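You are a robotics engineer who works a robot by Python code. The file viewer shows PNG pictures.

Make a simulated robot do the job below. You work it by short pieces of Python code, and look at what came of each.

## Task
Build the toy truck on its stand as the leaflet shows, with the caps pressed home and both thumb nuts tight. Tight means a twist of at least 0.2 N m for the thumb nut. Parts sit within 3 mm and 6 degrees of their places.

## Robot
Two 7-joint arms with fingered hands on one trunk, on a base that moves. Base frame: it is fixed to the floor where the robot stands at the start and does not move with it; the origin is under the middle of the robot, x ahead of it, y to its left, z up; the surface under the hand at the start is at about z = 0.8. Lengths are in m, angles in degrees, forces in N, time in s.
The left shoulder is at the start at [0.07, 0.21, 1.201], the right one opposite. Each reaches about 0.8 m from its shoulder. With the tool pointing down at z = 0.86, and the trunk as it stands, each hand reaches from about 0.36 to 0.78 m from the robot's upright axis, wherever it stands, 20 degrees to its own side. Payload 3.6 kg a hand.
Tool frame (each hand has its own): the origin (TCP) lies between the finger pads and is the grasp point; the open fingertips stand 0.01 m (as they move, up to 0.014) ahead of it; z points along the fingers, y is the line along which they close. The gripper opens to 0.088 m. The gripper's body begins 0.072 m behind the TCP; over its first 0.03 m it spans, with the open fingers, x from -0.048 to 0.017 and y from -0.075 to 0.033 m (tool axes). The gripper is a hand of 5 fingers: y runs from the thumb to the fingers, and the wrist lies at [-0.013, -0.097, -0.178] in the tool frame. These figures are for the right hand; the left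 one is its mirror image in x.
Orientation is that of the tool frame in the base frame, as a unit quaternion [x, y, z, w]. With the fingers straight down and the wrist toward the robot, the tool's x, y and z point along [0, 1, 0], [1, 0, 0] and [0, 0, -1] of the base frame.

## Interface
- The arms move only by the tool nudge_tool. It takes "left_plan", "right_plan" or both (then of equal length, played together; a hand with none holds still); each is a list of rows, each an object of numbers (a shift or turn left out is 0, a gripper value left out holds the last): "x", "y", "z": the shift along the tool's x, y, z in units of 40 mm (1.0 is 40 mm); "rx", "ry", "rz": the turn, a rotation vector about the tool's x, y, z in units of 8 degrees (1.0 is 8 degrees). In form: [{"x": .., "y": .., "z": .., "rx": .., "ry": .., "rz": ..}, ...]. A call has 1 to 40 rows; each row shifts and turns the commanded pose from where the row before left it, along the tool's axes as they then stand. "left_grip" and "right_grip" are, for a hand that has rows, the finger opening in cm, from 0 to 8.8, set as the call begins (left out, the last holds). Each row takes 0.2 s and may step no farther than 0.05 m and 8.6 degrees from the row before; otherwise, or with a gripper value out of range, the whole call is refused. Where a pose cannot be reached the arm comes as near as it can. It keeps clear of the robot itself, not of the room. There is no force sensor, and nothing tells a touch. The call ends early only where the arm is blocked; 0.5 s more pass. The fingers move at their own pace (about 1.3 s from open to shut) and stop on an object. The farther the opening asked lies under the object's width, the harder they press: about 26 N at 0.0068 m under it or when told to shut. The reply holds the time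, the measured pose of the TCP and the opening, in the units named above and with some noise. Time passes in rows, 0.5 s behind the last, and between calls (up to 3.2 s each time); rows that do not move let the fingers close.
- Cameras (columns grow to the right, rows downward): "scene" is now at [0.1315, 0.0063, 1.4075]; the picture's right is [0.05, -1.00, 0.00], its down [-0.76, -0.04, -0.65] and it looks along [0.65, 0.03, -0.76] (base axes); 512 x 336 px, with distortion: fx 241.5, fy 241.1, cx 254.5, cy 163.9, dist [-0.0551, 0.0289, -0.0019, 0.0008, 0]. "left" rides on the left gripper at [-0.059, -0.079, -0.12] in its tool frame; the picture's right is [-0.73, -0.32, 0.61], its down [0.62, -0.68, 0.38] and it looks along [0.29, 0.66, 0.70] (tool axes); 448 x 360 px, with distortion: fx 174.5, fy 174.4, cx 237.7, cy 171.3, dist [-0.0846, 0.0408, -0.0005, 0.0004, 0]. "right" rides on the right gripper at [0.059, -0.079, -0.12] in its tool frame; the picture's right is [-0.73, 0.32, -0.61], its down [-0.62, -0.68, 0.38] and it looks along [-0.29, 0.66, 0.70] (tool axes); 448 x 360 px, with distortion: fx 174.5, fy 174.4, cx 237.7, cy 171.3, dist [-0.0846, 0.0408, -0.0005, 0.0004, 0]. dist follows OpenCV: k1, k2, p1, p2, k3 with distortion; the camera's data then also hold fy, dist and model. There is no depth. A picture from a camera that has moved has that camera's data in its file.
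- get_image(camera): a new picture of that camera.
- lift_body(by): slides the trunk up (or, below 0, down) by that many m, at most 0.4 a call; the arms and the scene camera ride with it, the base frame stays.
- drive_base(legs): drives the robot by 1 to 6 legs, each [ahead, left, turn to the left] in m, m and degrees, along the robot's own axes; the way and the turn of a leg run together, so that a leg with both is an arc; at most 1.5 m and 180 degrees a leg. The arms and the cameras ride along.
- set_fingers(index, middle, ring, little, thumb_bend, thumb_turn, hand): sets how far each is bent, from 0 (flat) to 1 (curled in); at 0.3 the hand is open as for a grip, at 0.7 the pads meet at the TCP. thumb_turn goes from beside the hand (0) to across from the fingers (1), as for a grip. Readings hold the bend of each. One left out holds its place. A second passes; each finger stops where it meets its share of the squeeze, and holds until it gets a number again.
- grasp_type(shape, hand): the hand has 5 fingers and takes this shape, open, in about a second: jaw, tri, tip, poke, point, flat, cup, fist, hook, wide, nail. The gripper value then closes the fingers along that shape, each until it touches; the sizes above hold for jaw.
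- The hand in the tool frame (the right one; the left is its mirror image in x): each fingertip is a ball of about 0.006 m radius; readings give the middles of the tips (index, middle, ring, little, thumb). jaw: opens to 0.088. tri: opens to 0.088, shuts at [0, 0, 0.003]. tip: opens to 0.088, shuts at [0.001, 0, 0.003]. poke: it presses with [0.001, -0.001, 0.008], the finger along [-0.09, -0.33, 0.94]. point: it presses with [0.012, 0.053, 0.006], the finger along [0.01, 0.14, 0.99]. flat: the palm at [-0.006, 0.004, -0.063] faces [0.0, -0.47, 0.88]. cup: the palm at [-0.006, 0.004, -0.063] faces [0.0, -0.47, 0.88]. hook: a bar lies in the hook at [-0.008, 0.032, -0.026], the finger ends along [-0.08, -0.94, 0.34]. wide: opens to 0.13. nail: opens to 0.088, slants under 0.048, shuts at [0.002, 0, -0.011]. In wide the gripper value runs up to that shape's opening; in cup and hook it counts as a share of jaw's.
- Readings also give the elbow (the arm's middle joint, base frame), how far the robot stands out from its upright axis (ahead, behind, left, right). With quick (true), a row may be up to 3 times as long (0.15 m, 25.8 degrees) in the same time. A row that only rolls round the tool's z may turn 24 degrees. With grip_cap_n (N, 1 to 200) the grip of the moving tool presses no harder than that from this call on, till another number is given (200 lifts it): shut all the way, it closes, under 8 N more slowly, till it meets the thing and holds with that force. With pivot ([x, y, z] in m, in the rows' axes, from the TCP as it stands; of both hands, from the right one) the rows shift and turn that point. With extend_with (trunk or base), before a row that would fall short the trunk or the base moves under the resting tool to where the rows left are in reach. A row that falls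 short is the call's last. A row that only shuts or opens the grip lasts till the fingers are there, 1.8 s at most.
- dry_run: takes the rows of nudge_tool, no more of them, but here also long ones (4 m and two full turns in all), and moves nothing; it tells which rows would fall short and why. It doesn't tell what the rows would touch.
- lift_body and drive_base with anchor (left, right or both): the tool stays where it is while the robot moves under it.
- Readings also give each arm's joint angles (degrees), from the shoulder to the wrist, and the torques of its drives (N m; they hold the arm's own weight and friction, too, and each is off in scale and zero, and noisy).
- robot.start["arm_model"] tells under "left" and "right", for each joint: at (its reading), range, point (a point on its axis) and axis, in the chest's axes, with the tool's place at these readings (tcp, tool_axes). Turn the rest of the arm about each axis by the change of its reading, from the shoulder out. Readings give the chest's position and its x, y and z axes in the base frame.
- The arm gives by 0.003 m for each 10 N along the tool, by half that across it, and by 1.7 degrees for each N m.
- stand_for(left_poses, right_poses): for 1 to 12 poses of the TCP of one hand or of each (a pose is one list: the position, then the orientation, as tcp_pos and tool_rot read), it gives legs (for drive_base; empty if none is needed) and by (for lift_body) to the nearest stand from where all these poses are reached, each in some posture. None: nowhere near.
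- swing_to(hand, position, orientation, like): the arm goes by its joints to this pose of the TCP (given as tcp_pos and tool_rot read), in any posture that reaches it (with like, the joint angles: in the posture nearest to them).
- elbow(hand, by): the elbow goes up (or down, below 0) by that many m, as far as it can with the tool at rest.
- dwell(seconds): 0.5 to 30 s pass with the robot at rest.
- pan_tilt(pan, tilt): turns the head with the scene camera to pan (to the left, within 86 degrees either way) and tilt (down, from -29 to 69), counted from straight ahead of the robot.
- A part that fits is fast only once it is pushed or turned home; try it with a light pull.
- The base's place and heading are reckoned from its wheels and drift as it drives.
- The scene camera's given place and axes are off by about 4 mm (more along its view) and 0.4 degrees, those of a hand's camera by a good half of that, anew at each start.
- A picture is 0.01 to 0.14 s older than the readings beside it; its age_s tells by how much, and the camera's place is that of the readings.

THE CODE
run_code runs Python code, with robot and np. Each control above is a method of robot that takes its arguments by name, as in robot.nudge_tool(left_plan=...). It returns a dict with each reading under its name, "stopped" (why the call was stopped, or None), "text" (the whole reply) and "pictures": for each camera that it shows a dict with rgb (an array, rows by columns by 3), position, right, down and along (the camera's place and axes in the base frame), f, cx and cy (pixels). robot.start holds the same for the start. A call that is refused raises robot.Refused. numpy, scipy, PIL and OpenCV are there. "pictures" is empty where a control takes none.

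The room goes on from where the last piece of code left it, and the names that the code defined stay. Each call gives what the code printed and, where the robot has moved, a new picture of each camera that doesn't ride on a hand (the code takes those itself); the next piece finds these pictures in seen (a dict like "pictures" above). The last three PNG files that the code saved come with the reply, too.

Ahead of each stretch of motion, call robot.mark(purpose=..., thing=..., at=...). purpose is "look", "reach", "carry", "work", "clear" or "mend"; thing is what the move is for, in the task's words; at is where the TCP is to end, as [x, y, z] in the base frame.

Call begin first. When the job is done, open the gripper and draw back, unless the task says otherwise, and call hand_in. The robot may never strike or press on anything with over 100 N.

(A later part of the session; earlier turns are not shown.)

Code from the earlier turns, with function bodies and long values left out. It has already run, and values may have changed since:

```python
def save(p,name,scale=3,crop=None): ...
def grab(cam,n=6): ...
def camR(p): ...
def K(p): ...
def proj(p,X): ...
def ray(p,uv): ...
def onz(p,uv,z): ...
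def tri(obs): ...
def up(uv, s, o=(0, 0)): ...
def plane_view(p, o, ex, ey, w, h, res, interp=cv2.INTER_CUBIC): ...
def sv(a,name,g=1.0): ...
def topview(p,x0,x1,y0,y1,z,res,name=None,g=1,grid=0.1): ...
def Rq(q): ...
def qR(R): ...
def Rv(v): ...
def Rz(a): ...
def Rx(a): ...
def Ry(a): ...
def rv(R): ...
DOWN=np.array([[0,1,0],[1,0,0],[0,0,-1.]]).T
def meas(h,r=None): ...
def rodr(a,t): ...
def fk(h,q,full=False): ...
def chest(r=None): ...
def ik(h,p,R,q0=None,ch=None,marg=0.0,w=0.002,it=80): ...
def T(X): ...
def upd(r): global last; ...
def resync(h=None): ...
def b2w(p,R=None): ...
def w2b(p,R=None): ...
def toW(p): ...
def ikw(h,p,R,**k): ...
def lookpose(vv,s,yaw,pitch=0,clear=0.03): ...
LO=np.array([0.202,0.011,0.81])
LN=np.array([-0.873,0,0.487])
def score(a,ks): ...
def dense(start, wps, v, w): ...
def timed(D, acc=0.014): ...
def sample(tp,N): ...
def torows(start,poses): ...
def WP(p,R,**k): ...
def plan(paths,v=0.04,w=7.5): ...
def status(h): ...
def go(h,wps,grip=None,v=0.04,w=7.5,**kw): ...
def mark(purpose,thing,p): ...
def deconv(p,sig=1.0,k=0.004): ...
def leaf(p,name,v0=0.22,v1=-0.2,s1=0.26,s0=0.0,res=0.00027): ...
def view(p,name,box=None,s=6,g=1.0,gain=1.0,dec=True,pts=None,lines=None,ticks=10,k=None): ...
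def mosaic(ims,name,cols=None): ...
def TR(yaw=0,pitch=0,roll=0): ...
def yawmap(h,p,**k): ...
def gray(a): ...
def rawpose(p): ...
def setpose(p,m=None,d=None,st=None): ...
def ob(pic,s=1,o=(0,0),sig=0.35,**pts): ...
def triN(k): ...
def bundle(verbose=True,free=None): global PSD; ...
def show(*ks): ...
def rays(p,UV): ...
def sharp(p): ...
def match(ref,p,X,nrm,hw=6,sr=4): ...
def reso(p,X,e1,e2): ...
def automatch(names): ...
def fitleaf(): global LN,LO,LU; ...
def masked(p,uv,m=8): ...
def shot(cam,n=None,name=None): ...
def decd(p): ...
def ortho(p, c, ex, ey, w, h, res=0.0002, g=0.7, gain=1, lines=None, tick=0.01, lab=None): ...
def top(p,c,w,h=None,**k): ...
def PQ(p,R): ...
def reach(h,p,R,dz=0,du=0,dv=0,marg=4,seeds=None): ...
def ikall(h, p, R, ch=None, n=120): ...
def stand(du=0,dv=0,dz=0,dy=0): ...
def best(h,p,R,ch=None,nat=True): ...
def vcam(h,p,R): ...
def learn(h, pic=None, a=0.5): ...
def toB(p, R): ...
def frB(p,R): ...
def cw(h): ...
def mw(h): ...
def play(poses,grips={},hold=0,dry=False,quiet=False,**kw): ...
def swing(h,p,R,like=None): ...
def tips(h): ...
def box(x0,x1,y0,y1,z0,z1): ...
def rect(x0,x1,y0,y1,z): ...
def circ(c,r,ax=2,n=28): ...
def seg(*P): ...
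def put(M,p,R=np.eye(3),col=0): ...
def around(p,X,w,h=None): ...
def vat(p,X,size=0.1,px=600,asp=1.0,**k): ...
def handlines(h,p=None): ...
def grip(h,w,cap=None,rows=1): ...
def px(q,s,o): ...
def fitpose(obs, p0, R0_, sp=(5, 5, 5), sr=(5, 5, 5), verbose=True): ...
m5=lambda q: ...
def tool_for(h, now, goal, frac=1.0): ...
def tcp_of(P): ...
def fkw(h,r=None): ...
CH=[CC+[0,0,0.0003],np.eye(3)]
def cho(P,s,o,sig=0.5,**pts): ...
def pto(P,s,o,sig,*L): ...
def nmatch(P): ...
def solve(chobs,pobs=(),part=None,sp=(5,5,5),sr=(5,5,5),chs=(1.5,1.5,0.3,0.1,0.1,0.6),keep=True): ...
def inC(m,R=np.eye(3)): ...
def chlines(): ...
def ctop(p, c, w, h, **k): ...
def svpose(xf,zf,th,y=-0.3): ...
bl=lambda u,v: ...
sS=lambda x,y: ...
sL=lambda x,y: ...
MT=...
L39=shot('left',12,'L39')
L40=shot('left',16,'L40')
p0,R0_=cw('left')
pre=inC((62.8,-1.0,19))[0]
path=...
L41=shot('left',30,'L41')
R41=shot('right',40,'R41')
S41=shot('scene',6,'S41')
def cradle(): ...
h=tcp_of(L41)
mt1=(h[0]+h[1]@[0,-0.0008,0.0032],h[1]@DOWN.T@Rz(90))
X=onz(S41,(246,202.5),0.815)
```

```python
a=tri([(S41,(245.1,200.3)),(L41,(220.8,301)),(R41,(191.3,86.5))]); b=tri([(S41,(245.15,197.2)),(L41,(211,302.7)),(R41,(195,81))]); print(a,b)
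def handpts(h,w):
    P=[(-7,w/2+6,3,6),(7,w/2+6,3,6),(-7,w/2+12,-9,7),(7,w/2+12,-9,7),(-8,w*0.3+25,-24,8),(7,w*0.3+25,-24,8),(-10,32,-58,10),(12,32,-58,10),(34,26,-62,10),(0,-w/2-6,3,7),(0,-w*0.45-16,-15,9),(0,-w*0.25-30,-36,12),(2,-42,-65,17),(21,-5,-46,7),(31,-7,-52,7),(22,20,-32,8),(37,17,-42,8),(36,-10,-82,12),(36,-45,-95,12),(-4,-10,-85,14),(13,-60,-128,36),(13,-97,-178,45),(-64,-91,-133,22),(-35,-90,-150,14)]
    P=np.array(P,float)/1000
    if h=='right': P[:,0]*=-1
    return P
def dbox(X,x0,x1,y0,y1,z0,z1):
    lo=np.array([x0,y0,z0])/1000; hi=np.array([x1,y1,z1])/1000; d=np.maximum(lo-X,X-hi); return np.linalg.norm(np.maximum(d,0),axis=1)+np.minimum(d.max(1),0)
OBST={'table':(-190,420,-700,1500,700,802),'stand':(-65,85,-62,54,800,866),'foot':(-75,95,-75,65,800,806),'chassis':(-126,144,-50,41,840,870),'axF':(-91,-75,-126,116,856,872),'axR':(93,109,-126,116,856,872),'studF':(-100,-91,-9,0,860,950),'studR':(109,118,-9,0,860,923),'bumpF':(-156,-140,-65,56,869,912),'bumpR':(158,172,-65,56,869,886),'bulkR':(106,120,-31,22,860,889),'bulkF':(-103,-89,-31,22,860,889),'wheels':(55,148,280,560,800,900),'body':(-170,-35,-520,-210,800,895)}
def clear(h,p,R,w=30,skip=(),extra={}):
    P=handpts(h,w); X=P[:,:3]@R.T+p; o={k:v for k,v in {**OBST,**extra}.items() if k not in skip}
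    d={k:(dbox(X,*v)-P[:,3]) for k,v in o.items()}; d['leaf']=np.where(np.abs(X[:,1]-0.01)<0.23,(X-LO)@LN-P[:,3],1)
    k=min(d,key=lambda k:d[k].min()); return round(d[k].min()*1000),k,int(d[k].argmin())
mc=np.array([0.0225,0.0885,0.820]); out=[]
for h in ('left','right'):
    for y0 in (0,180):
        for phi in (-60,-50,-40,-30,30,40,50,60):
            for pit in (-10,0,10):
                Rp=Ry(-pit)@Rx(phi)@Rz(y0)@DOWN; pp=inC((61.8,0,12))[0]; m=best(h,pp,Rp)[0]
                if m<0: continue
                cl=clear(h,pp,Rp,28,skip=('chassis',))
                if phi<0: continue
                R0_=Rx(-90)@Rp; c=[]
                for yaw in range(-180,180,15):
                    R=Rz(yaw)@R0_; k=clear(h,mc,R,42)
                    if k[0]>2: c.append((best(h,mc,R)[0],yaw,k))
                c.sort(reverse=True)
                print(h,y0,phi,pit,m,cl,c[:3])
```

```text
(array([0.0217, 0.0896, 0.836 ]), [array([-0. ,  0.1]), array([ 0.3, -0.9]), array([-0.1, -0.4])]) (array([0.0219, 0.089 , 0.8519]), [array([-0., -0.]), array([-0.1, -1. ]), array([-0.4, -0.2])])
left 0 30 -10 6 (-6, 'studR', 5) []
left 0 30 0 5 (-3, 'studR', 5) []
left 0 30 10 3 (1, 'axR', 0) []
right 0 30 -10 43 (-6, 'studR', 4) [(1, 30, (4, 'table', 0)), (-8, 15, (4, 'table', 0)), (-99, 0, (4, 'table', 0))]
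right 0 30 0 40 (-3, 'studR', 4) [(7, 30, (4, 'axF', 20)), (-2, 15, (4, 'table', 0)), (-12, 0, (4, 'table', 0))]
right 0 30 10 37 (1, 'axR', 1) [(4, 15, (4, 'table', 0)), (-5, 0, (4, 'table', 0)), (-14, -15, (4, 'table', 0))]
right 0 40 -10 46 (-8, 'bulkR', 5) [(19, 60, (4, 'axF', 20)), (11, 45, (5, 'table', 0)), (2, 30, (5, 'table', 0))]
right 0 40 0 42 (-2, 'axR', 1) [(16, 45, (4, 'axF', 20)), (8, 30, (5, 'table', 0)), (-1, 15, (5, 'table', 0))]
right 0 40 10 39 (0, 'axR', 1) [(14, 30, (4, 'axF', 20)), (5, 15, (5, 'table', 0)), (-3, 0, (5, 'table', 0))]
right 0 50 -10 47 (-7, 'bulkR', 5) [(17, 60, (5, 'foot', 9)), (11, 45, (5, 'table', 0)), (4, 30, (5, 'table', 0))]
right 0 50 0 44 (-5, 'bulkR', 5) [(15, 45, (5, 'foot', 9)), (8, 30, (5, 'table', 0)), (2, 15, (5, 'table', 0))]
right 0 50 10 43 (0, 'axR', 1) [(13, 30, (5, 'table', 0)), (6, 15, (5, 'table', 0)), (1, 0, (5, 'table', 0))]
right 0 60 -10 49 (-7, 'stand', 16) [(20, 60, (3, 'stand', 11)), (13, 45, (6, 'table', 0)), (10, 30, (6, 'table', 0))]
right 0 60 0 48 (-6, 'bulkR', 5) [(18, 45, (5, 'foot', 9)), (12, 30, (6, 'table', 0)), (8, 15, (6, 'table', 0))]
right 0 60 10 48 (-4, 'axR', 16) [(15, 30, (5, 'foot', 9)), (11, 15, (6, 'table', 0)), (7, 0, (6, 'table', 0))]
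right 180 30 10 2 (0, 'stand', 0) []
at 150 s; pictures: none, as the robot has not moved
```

```python
S42=shot('scene',name='S42'); R42=shot('right',name='R42'); L42=shot('left',name='L42')
view(S42,'a.png',s=3,dec=False); view(R42,'b.png',s=3,dec=False); view(L42,'c.png',s=3,dec=False)
print(OBST); print(mc); print(MT if len(str(MT))<500 else len(MT))
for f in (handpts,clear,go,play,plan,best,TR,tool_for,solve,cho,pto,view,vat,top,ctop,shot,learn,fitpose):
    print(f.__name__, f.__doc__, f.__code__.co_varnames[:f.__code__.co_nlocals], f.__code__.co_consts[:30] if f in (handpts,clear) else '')
```

```text
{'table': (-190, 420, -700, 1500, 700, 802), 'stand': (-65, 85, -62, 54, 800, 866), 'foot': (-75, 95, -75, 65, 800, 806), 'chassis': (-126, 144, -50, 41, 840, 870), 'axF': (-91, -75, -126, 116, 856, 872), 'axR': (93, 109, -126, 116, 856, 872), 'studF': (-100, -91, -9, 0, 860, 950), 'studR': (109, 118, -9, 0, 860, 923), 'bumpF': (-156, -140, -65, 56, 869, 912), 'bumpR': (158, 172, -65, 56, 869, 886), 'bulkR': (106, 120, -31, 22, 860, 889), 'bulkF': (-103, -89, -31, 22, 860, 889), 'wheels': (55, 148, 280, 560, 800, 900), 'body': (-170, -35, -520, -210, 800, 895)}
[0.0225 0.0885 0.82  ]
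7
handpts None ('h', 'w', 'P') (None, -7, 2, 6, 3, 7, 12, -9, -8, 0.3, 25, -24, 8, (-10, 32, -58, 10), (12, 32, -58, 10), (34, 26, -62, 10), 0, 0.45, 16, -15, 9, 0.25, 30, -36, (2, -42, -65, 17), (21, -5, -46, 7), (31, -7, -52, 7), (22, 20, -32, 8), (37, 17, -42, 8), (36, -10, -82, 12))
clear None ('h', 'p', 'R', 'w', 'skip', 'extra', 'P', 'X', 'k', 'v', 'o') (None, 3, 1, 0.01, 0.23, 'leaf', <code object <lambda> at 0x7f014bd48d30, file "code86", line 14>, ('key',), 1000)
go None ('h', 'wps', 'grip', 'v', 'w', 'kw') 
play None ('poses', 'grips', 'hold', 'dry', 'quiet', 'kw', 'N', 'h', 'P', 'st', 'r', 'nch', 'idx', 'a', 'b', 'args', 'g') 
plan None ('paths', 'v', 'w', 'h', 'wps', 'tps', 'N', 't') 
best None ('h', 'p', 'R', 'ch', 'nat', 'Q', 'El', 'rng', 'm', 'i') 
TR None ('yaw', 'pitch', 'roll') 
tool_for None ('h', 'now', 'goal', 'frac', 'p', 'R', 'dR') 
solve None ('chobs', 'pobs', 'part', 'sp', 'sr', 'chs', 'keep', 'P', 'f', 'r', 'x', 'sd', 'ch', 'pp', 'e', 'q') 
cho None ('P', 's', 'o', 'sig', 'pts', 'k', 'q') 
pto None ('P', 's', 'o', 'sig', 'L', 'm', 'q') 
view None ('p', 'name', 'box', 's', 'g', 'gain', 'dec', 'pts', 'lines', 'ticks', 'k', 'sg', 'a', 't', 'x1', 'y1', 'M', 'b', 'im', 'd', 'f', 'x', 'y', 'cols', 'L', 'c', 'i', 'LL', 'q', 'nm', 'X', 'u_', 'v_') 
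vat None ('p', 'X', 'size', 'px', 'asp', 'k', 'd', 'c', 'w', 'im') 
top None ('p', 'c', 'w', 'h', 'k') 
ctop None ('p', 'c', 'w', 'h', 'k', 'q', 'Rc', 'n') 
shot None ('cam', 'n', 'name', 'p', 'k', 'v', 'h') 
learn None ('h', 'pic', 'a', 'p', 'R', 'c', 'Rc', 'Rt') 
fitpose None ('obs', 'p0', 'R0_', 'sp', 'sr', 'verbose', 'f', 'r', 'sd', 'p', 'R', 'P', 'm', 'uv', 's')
at 150 s; pictures: a.png, b.png, c.png
```

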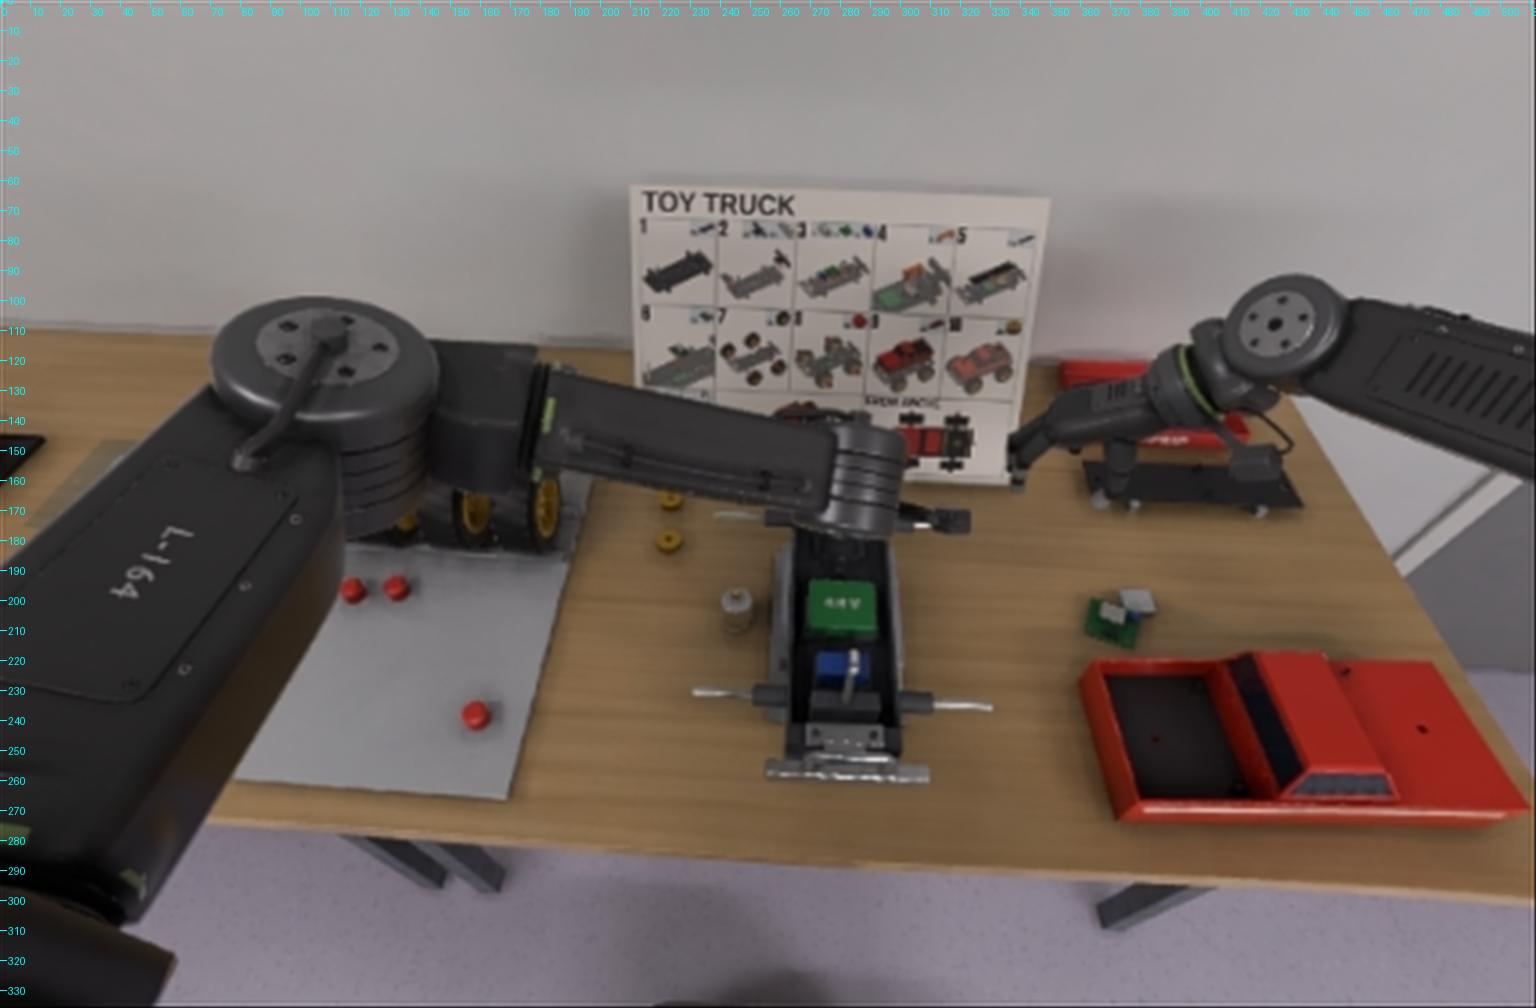

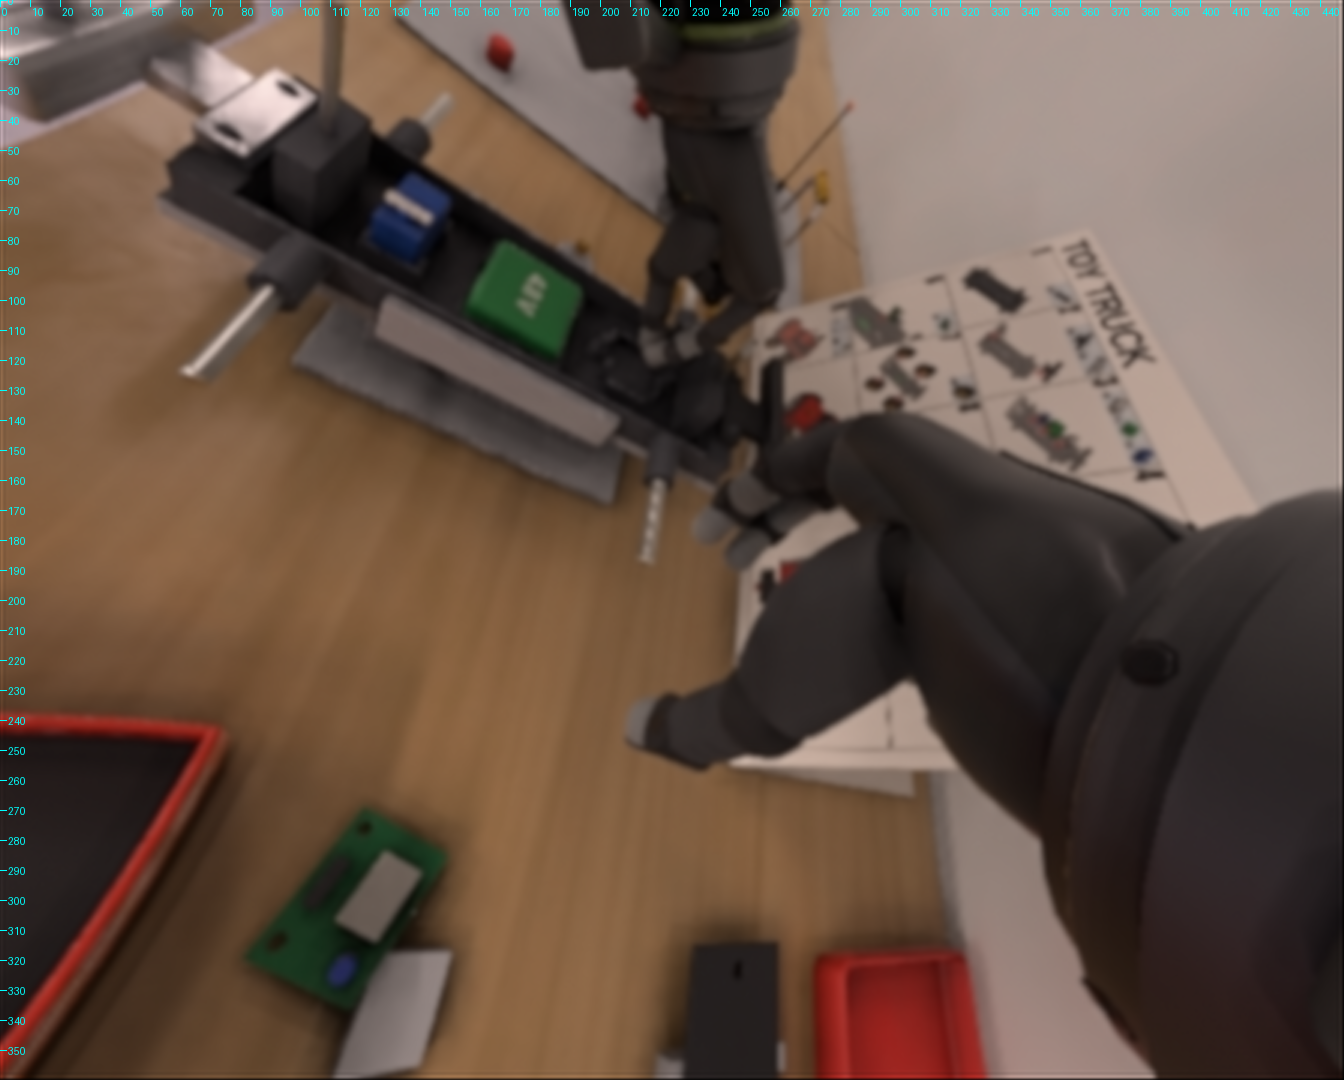

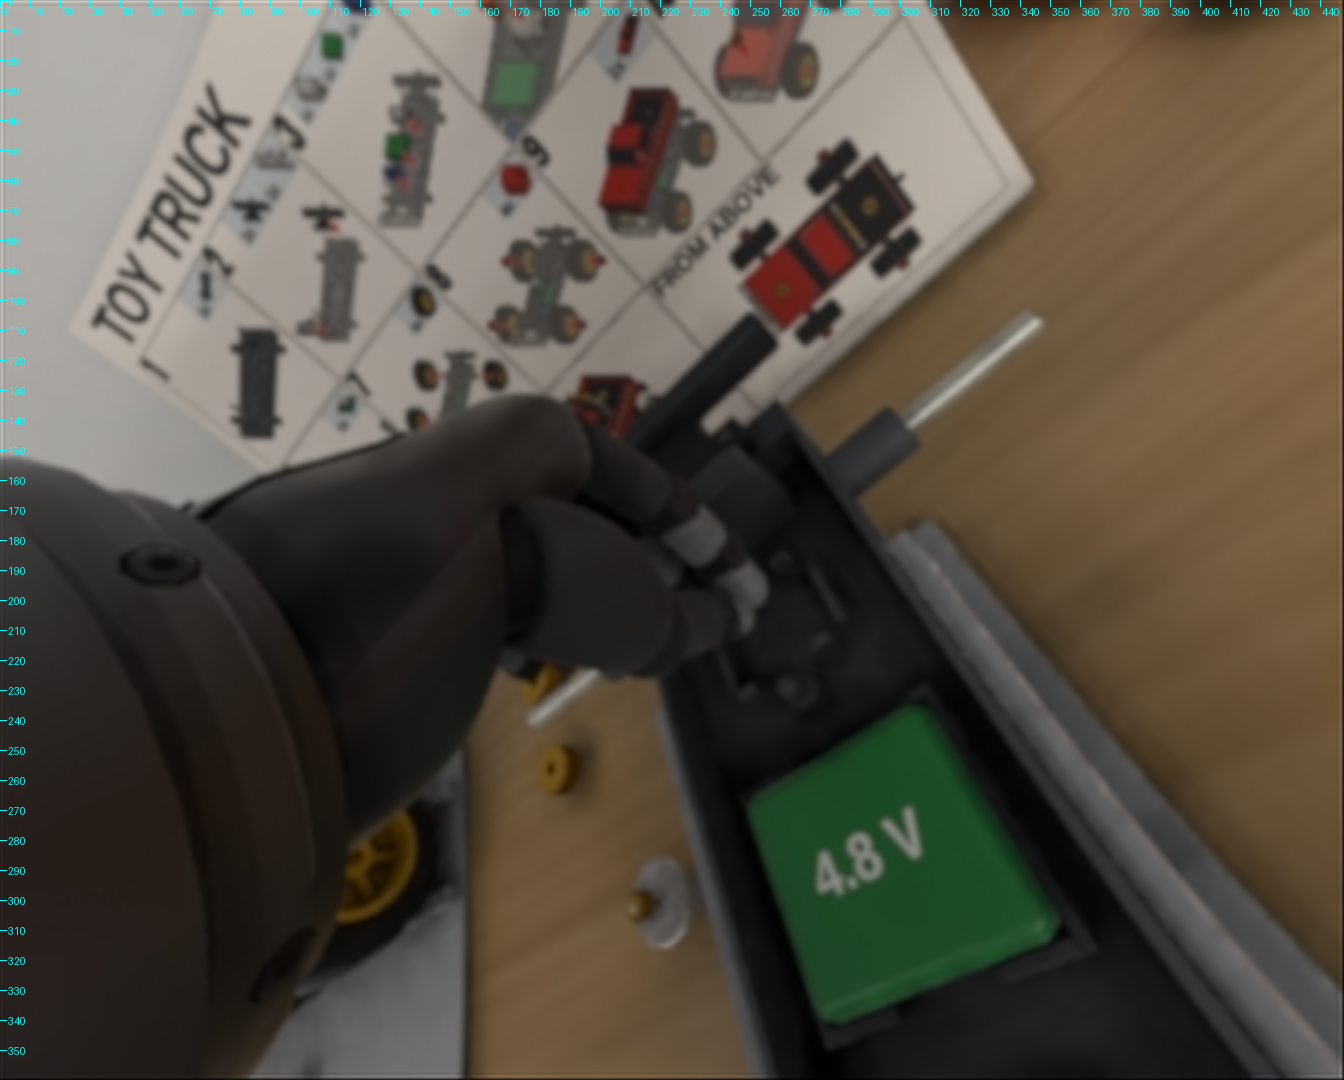

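```python
mc=np.array([0.0218,0.0893,0.823])
for h in ('left','right'):
  print(h,'PLACE')
  for phi in (15,22,30,38):
    row=[]
    for pit in (-10,0,10):
        Rp=Ry(-pit)@Rx(phi)@DOWN; pp=inC((61.8,-1,12))[0]
        b=best(h,pp,Rp); c=clear(h,pp,Rp,27)
        row.append((None if b is None else round(b[0]), c))
    print(phi,row)
  print(h,'PICK')
  for a in (40,48,55):
    row=[]
    for yaw in (-45,-30,-15,0,15,30,45,60):
        Rp=Rz(yaw)@Rx(-a)@DOWN
        b=best(h,mc,Rp); c=clear(h,mc,Rp,42)
        row.append((yaw,None if b is None else round(b[0]), c))
    print(a,row)
```

```text
left PLACE
15 [(15, (-6, 'studR', 5)), (14, (-2, 'studR', 5)), (11, (-2, 'chassis', 9))]
22 [(10, (-6, 'studR', 5)), (10, (-2, 'studR', 5)), (7, (-2, 'chassis', 9))]
30 [(6, (-5, 'studR', 5)), (5, (-2, 'studR', 5)), (2, (-2, 'chassis', 9))]
38 [(0, (-7, 'bulkR', 4)), (0, (-2, 'axR', 0)), (-3, (-1, 'chassis', 9))]
left PICK
40 [(-45, 41, (0, 'axR', 8)), (-30, 55, (8, 'table', 1)), (-15, 46, (8, 'table', 1)), (0, 39, (8, 'table', 1)), (15, 33, (8, 'table', 1)), (30, 25, (8, 'table', 1)), (45, 20, (-7, 'axF', 18)), (60, 13, (-11, 'axF', 18))]
48 [(-45, 34, (-6, 'wheels', 21)), (-30, 49, (8, 'table', 1)), (-15, 50, (8, 'table', 1)), (0, 42, (8, 'table', 1)), (15, 36, (8, 'table', 1)), (30, 34, (7, 'axF', 20)), (45, 27, (-9, 'axF', 20)), (60, 19, (-17, 'bumpF', 21))]
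55 [(-45, 27, (-25, 'wheels', 21)), (-30, 42, (-1, 'wheels', 21)), (-15, 54, (7, 'table', 16)), (0, 45, (7, 'table', 16)), (15, 38, (7, 'table', 16)), (30, 35, (7, 'table', 16)), (45, 33, (-17, 'axF', 20)), (60, 23, (-19, 'bumpF', 21))]
right PLACE
15 [(33, (-6, 'studR', 4)), (32, (-2, 'studR', 4)), (28, (-2, 'chassis', 9))]
22 [(38, (-6, 'studR', 4)), (37, (-2, 'studR', 4)), (34, (-2, 'chassis', 9))]
30 [(44, (-6, 'studR', 4)), (40, (-2, 'studR', 4)), (37, (-2, 'chassis', 9))]
38 [(45, (-7, 'bulkR', 5)), (41, (-2, 'axR', 1)), (39, (-1, 'chassis', 9))]
right PICK
40 [(-45, -99, (5, 'stand', 1)), (-30, -14, (8, 'table', 0)), (-15, -7, (8, 'table', 0)), (0, -3, (8, 'table', 0)), (15, 2, (8, 'table', 0)), (30, 8, (8, 'table', 0)), (45, 15, (8, 'stand', 9)), (60, 21, (0, 'bumpF', 22))]
48 [(-45, -99, (3, 'axR', 6)), (-30, -99, (8, 'table', 0)), (-15, -12, (8, 'table', 0)), (0, -7, (8, 'table', 0)), (15, 0, (8, 'table', 0)), (30, 8, (8, 'table', 0)), (45, 16, (8, 'stand', 9)), (60, 24, (-3, 'bumpF', 21))]
55 [(-45, -99, (-2, 'wheels', 21)), (-30, -99, (8, 'table', 0)), (-15, -99, (8, 'table', 0)), (0, -10, (8, 'table', 0)), (15, -1, (8, 'table', 0)), (30, 8, (8, 'table', 0)), (45, 16, (-1, 'axF', 20)), (60, 25, (-15, 'bumpF', 21))]
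at 150 s; pictures: none, as the robot has not moved
```

```python
p,R=tcp_of(L42)
HPm=np.array(handpts('left',0)); print(np.round(HPm,0))
L=[]
for x in HPm:
    X=p+R@x[:3]/1000
    d=X-R42['position'];d/=np.linalg.norm(d);e1=np.cross(d,[0,0,1]);e1/=np.linalg.norm(e1);e2=np.cross(d,e1)
    t=np.linspace(0,2*np.pi,20)
    L.append(([X+x[3]/1000*(np.cos(a)*e1+np.sin(a)*e2) for a in t]))
print(type(put(seg((0,0,0),(1,1,1)) if False else MT,p,R)), put(MT,p,R)[0] if True else '')
im1=ortho(R42,p+np.array([0.0,0,0.03]),np.array([1,0,0.]),np.array([0,0,1.]),0.16,0.14,res=0.00016,g=0.5,gain=1.3)
print(type(im1))
mosaic([im1],'a.png')
```

```text
[[-0.  0.  0.  0.]
 [ 0.  0.  0.  0.]
 [-0.  0. -0.  0.]
 [ 0.  0. -0.  0.]
 [-0.  0. -0.  0.]
 [ 0.  0. -0.  0.]
 [-0.  0. -0.  0.]
 [ 0.  0. -0.  0.]
 [ 0.  0. -0.  0.]
 [ 0. -0.  0.  0.]
 [ 0. -0. -0.  0.]
 [ 0. -0. -0.  0.]
 [ 0. -0. -0.  0.]
 [ 0. -0. -0.  0.]
 [ 0. -0. -0.  0.]
 [ 0.  0. -0.  0.]
 [ 0.  0. -0.  0.]
 [ 0. -0. -0.  0.]
 [ 0. -0. -0.  0.]
 [-0. -0. -0.  0.]
 [ 0. -0. -0.  0.]
 [ 0. -0. -0.  0.]
 [-0. -0. -0.  0.]
 [-0. -0. -0.  0.]]
<class 'list'> (array([[ 0.0851, -0.0223,  0.8878],
       [ 0.0847, -0.0223,  0.8847],
       [ 0.0837, -0.0223,  0.8817],
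       [ 0.082 , -0.0223,  0.879 ],
       [ 0.0798, -0.0223,  0.8768],
       [ 0.0772, -0.0223,  0.8751],
       [ 0.0742, -0.0223,  0.8741],
       [ 0.0711, -0.0223,  0.8737],
       [ 0.068 , -0.0223,  0.8741],
       [ 0.065 , -0.0223,  0.8751],
       [ 0.0624, -0.0223,  0.8768],
       [ 0.0602, -0.0223,  0.879 ],
       [ 0.0585, -0.0223,  0.8816],
       [ 0.0574, -0.0223,  0.8846],
       [ 0.0571, -0.0223,  0.8877],
       [ 0.0574, -0.0224,  0.8908],
       [ 0.0584, -0.0224,  0.8938],
       [ 0.0601, -0.0224,  0.8964],
       [ 0.0623, -0.0224,  0.8986],
       [ 0.0649, -0.0224,  0.9003],
       [ 0.0679, -0.0224,  0.9014],
       [ 0.071 , -0.0224,  0.9017],
       [ 0.0741, -0.0224,  0.9014],
       [ 0.0771, -0.0224,  0.9004],
       [ 0.0798, -0.0224,  0.8987],
       [ 0.082 , -0.0224,  0.8965],
       [ 0.0837, -0.0223,  0.8939],
       [ 0.0847, -0.0223,  0.8909],
       [ 0.0851, -0.0223,  0.8878]]), 0)
<class 'PIL.Image.Image'>
at 150 s; pictures: a.png
```

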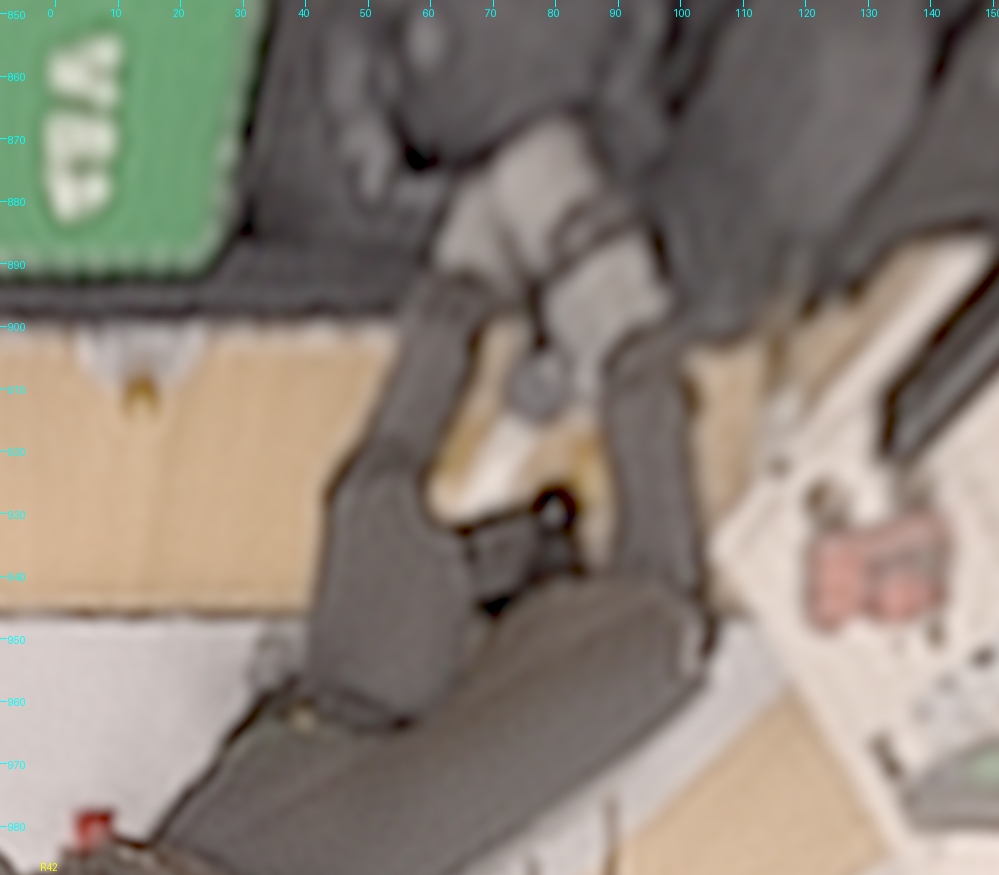

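```python
Rpk=Rz(-10)@Rx(-50)@DOWN
ax=np.array([0.0218,0.0893,0.827])
ppk=ax+Rz(-10)@np.array([0,0.0005,0])
pre=ppk-0.036*Rpk[:,2]
print(pre,best('left',pre,Rpk),clear('left',pre,Rpk,15))
path=[WP(np.array([0.058,0.02,0.905]),Rx(-8)@DOWN),WP(np.array([0.035,0.095,0.895]),Rz(-7)@Rx(-35)@DOWN),WP(pre,Rpk)]
mark('mend','motor',ppk)
r=go('left',path,grip=1.5,dry=True)
```

```text
[0.0267 0.117  0.8501] (44, [20, 39, -41, 100, 70, -35, 31], [-0.29, 0.44, 0.98]) (28, 'axR', 4)
9 rows: every row is in reach
at 150 s; pictures: scene
```

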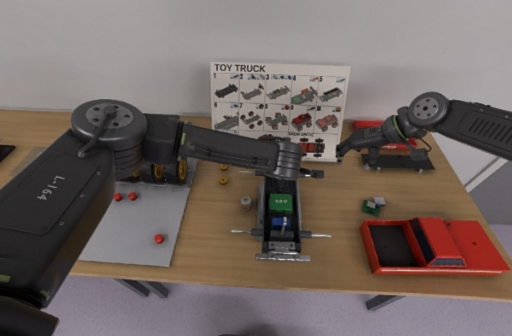

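```python
r=go('left',path,grip=1.5)
L43=shot('left',name='L43'); S43=shot('scene',name='S43')
automatch(['L43']); bundle(False)
mp=(np.array([0.0218,0.0893,0.8185]),Rx(-90))
print(MT[0][0] if True else '', len(MT))
ML=put(MT,*mp)
mosaic([vat(L43,mp[0]+[0,0,0.008],0.1,px=750,lines=ML,g=0.7),vat(S43,mp[0],0.1,px=750,lines=ML,g=0.7)],'a.png')
view(L43,'b.png',s=2.5,dec=False)
print(tcp_of(L43),cw('left'))
```

```text
left tcp [0.0266 0.1167 0.8499] err mm [-0.1 -0.3 -0.2] deg [-0.   0.1  0. ] w 0.0148 q [63.8, 50.1, -101.9, 100.3, 29.2, -4.5, 100.9]
[-0.0182  0.014   0.    ] 7
(array([0.0261, 0.1169, 0.85  ]), array([[ 0.1102,  0.9851, -0.1322],
       [ 0.6332, -0.1721, -0.7546],
       [-0.7661, -0.0006, -0.6428]])) (array([0.0267, 0.1169, 0.8501]), array([[ 0.1116,  0.9848, -0.133 ],
       [ 0.633 , -0.1736, -0.7544],
       [-0.766 ,  0.    , -0.6428]]))
at 153 s; pictures: scene, a.png, b.png
```

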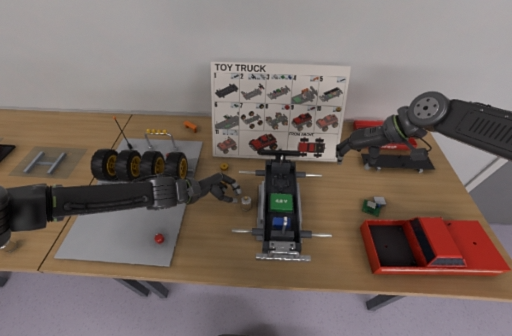

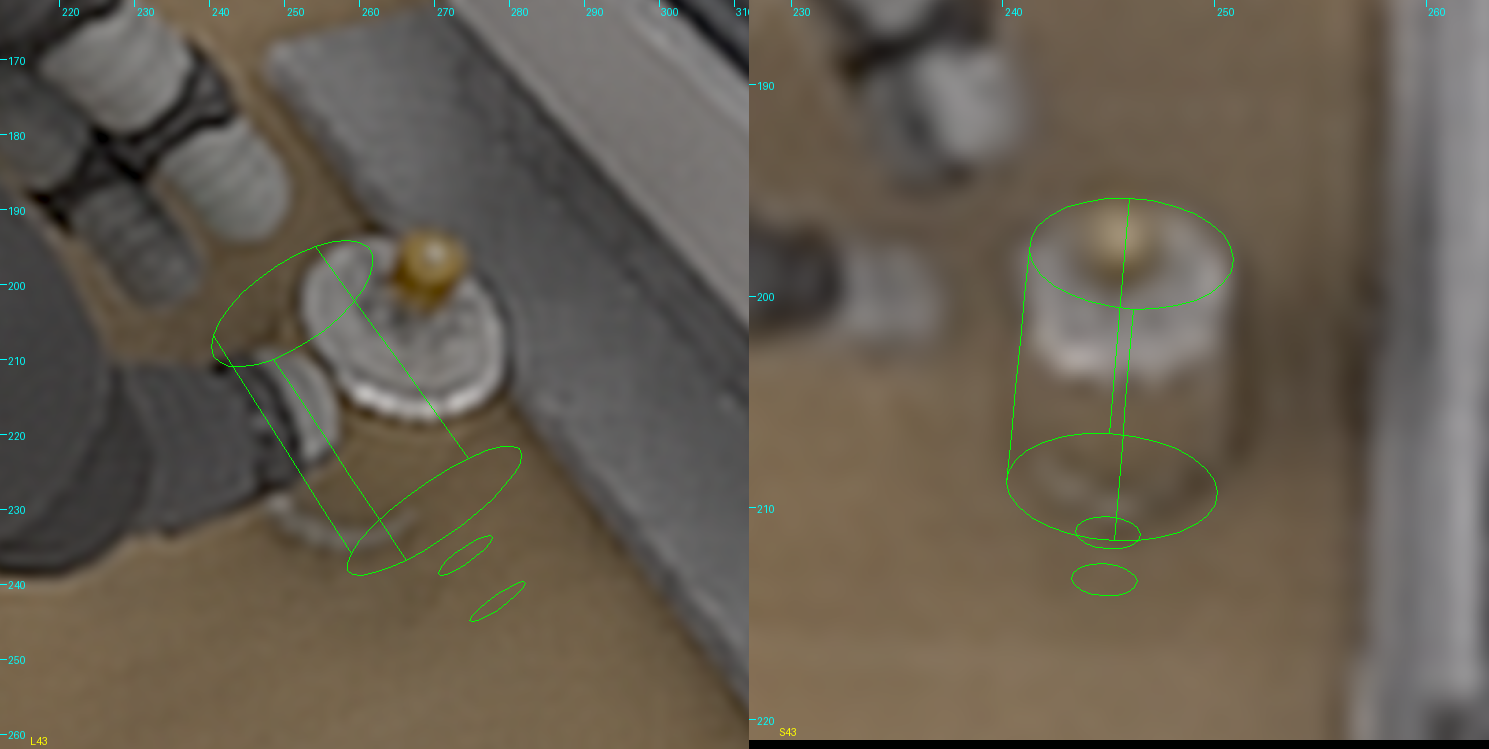

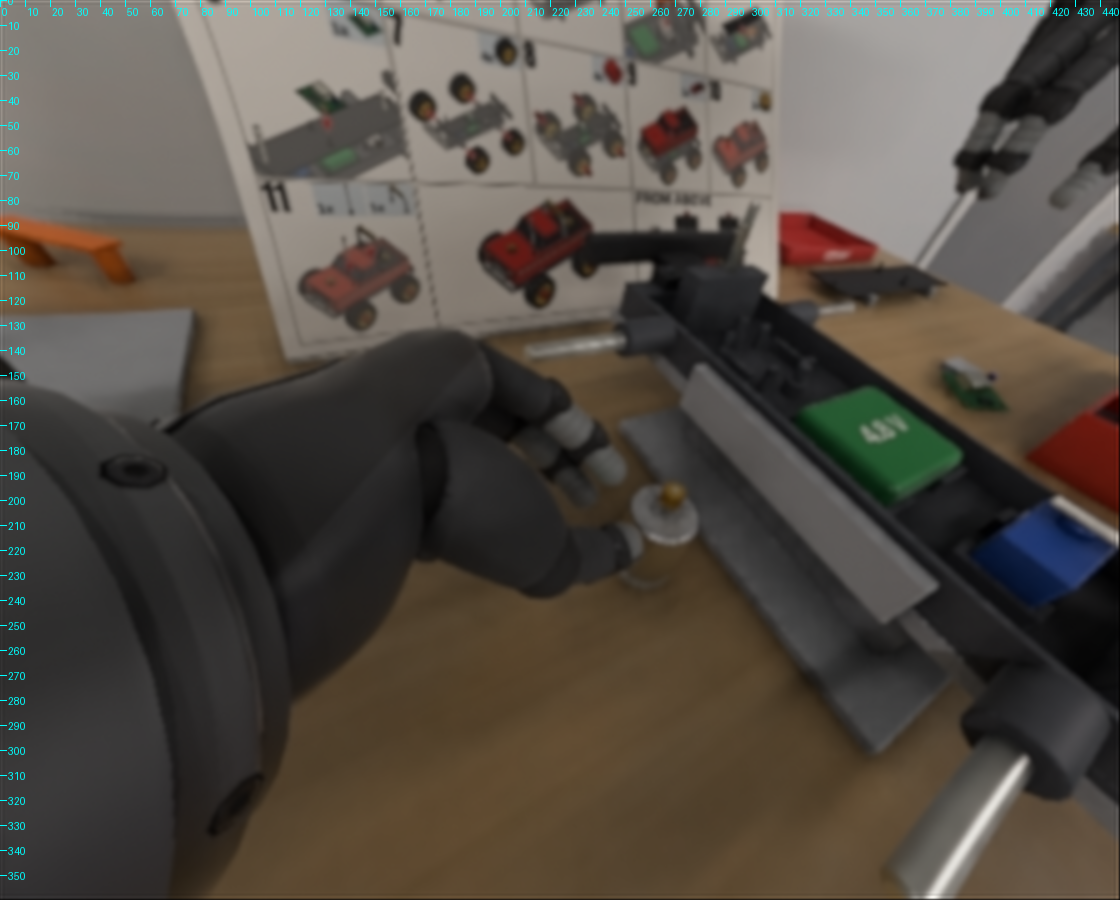

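```python
mp=(np.array([0.0218,0.0893,0.8185]),Ry(-90))
ML=put(MT,*mp)
mosaic([vat(L43,mp[0]+[0,0,0.008],0.07,px=750,lines=ML,g=0.7),vat(L43,mp[0]+[0,0,0.008],0.07,px=750,g=0.7),vat(L42,mp[0]+[0,0,0.008],0.07,px=750,lines=ML,g=0.7),vat(S43,mp[0]+[0,0,0.008],0.07,px=750,lines=ML,g=0.7)],'a.png',2)
print([j['range'] for j in robot.start['arm_model']['left']['joints']] if 'joints' in robot.start['arm_model']['left'] else robot.start['arm_model']['left'])
for m in MT: print(np.round(np.array(m).min(0)*1000,1),np.round(np.array(m).max(0)*1000,1))
```

```text
{'at': [-56.84, 78.78, 83.26, 125.59, 84.4, -80.98, 24.67], 'range': [[-66.0, 170.0], [-23.0, 147.0], [-147.0, 147.0], [2.0, 144.0], [-164.0, 164.0], [-81.0, 81.0], [-172.0, 172.0]], 'point': [[0.0672, 0.1406, 0.0005], [0.0672, 0.2085, 0.0006], [0.0523, 0.2988, -0.0091], [0.0429, 0.5151, -0.019], [0.1294, 0.503, 0.0247], [0.2896, 0.421, 0.1072], [0.3229, 0.421, 0.0634]], 'axis': [[0.0, -1.0, -0.0015], [0.5488, 0.0012, -0.8359], [0.1627, -0.981, 0.1054], [0.4488, -0.0215, -0.8934], [-0.8093, 0.4142, -0.4165], [-0.3334, -0.9077, -0.2548], [-0.6045, -0.0016, 0.7966]], 'slides': [False, False, False, False, False, False, False], 'tcp': [0.3871, 0.4088, -0.0703], 'tool_axes': [[0.0011, 1.0, 0.0028], [1.0, -0.0011, 0.0033], [0.0033, 0.0028, -1.0]]}
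[-18.2 -14.  -14. ] [-18.2  14.   14. ]
[ 18.2 -14.  -14. ] [18.2 14.  14. ]
[-25.   -4.3  -4.3] [-25.    4.3   4.3]
[-32.   -4.3  -4.3] [-32.    4.3   4.3]
[-18.2  14.    0. ] [18.2 14.   0. ]
[-18.2 -14.    0. ] [ 18.2 -14.    0. ]
[-18.2   0.   14. ] [18.2  0.  14. ]
at 153 s; pictures: a.png
```

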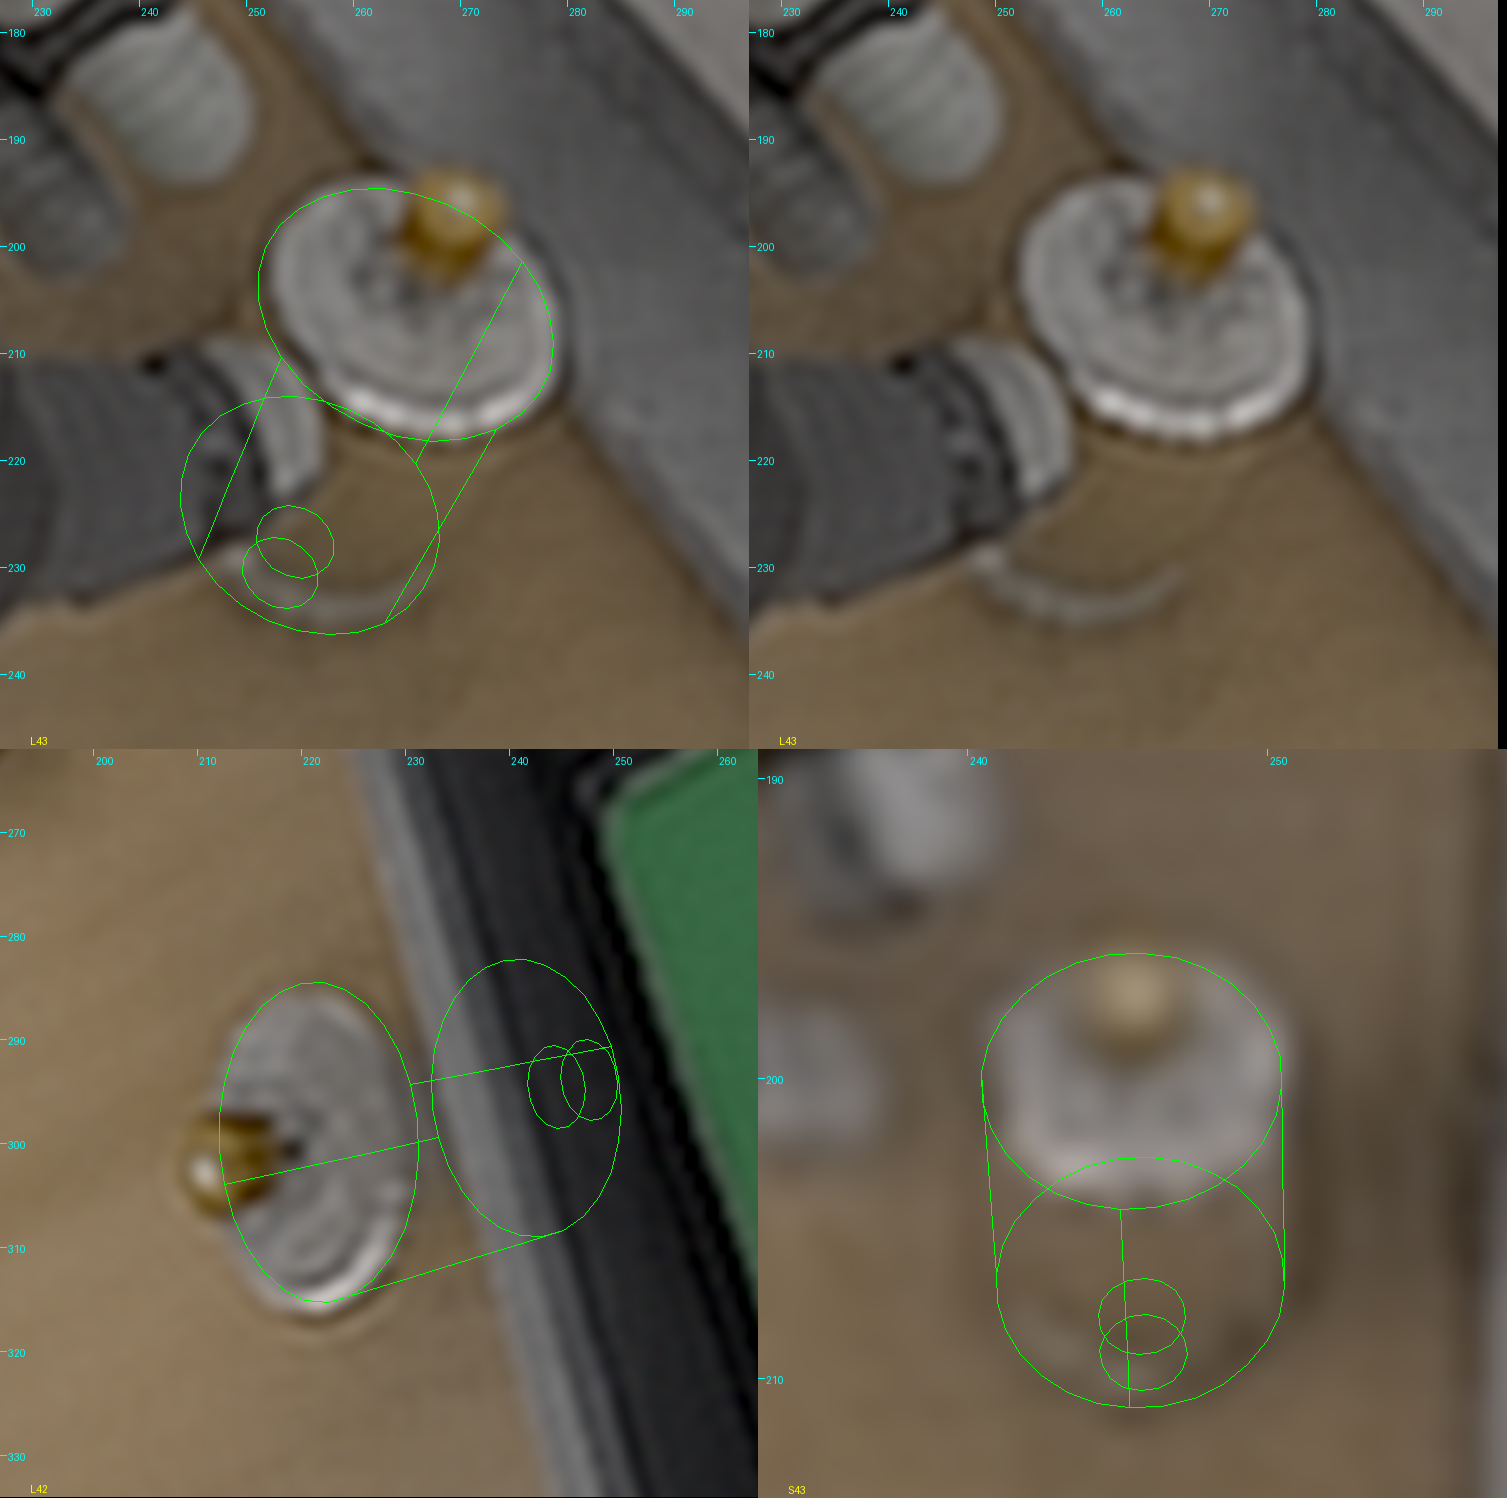

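```python
ax=np.array([0.0214,0.0890,0.827])
ppk=ax+Rz(-10)@np.array([0,0.0003,0])+np.array([0.0004,0,0])
mark('reach','motor',ppk)
r=go('left',[WP(ppk,Rpk)],grip=4.4,v=0.010)
L44=shot('left',name='L44')
mp=(np.array([0.0214,0.0890,0.8185]),Ry(90))
print(tips('left'))
print(tcp_of(L44))
mosaic([vat(L44,mp[0]+[0,0,0.008],0.09,px=750,lines=put(MT,*mp),g=0.7),vat(shot('scene',name='S44'),mp[0]+[0,0,0.008],0.09,px=750,g=0.7)],'a.png',2)
```

```text
left tcp [0.0209 0.0907 0.8263] err mm [-0.9  1.4 -0.7] deg [-0.1  0.1  0.1] w 0.0434 q [56.2, 45.6, -95.5, 97.5, 26.0, -7.3, 99.8]
tri 0.0434 bend [0.5, 0.5, 0.95, 0.96, 0.51, 1.0] tips [[-6.9, 27.9, 3.2], [6.0, 26.9, 3.1], [20.2, -6.2, -47.6], [29.7, -7.1, -52.7], [0.7, -28.6, 2.9]]
None
(array([0.0214, 0.0906, 0.826 ]), array([[ 0.1093,  0.9853, -0.1314],
       [ 0.6323, -0.1709, -0.7557],
       [-0.767 , -0.0005, -0.6416]]))
at 154 s; pictures: scene, a.png
```

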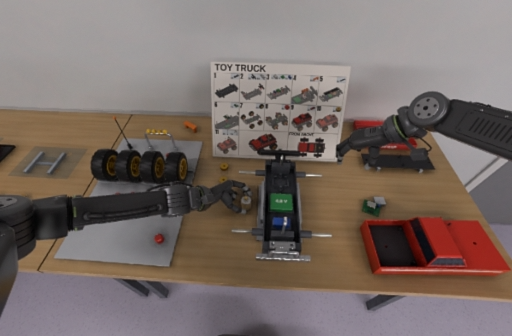

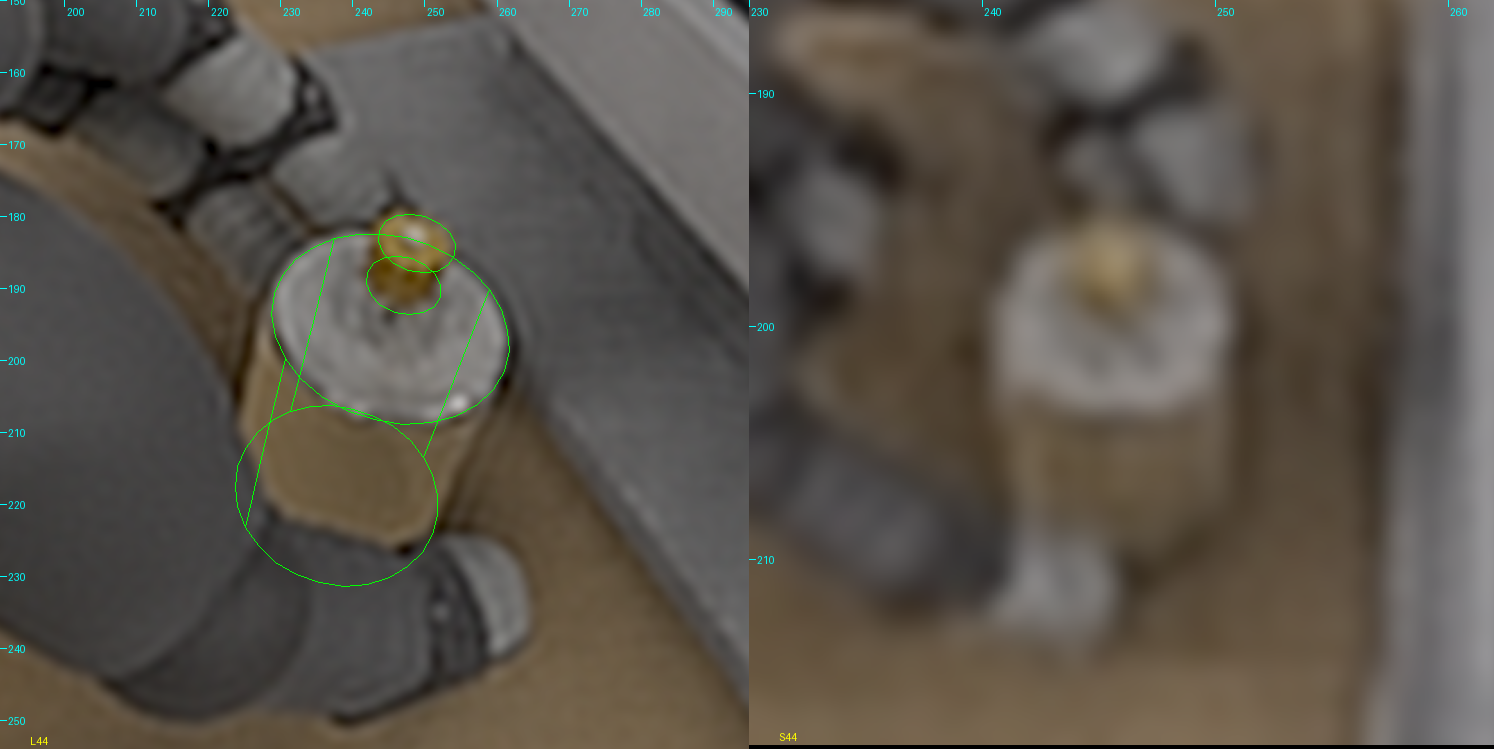

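```python
r=grip('left',0,15)
tips('left')
L45=shot('left',name='L45')
mosaic([vat(L45,mp[0]+[0,0,0.008],0.09,px=750,lines=put(MT,*mp),g=0.7),vat(shot('scene',name='S45'),mp[0]+[0,0,0.008],0.09,px=750,g=0.7,lines=put(MT,*mp))],'a.png',2)
```

```text
left tcp [0.0208 0.0907 0.8263] err mm [-1.1  1.4 -0.7] deg [-0.1  0.1  0.1] w 0.0224 q [56.2, 45.6, -95.5, 97.5, 26.0, -7.3, 99.8]
tri 0.0224 bend [0.6, 0.6, 0.97, 0.98, 0.6, 1.0] tips [[-7.7, 17.3, 2.8], [6.5, 17.2, 2.5], [21.4, -6.9, -49.5], [29.9, -7.4, -54.3], [-0.5, -18.4, 2.0]]
tri 0.0224 bend [0.6, 0.6, 0.97, 0.98, 0.6, 1.0] tips [[-7.7, 17.3, 2.8], [6.5, 17.2, 2.5], [21.4, -6.9, -49.5], [29.9, -7.4, -54.3], [-0.5, -18.4, 2.0]]
at 156 s; pictures: scene, a.png
```

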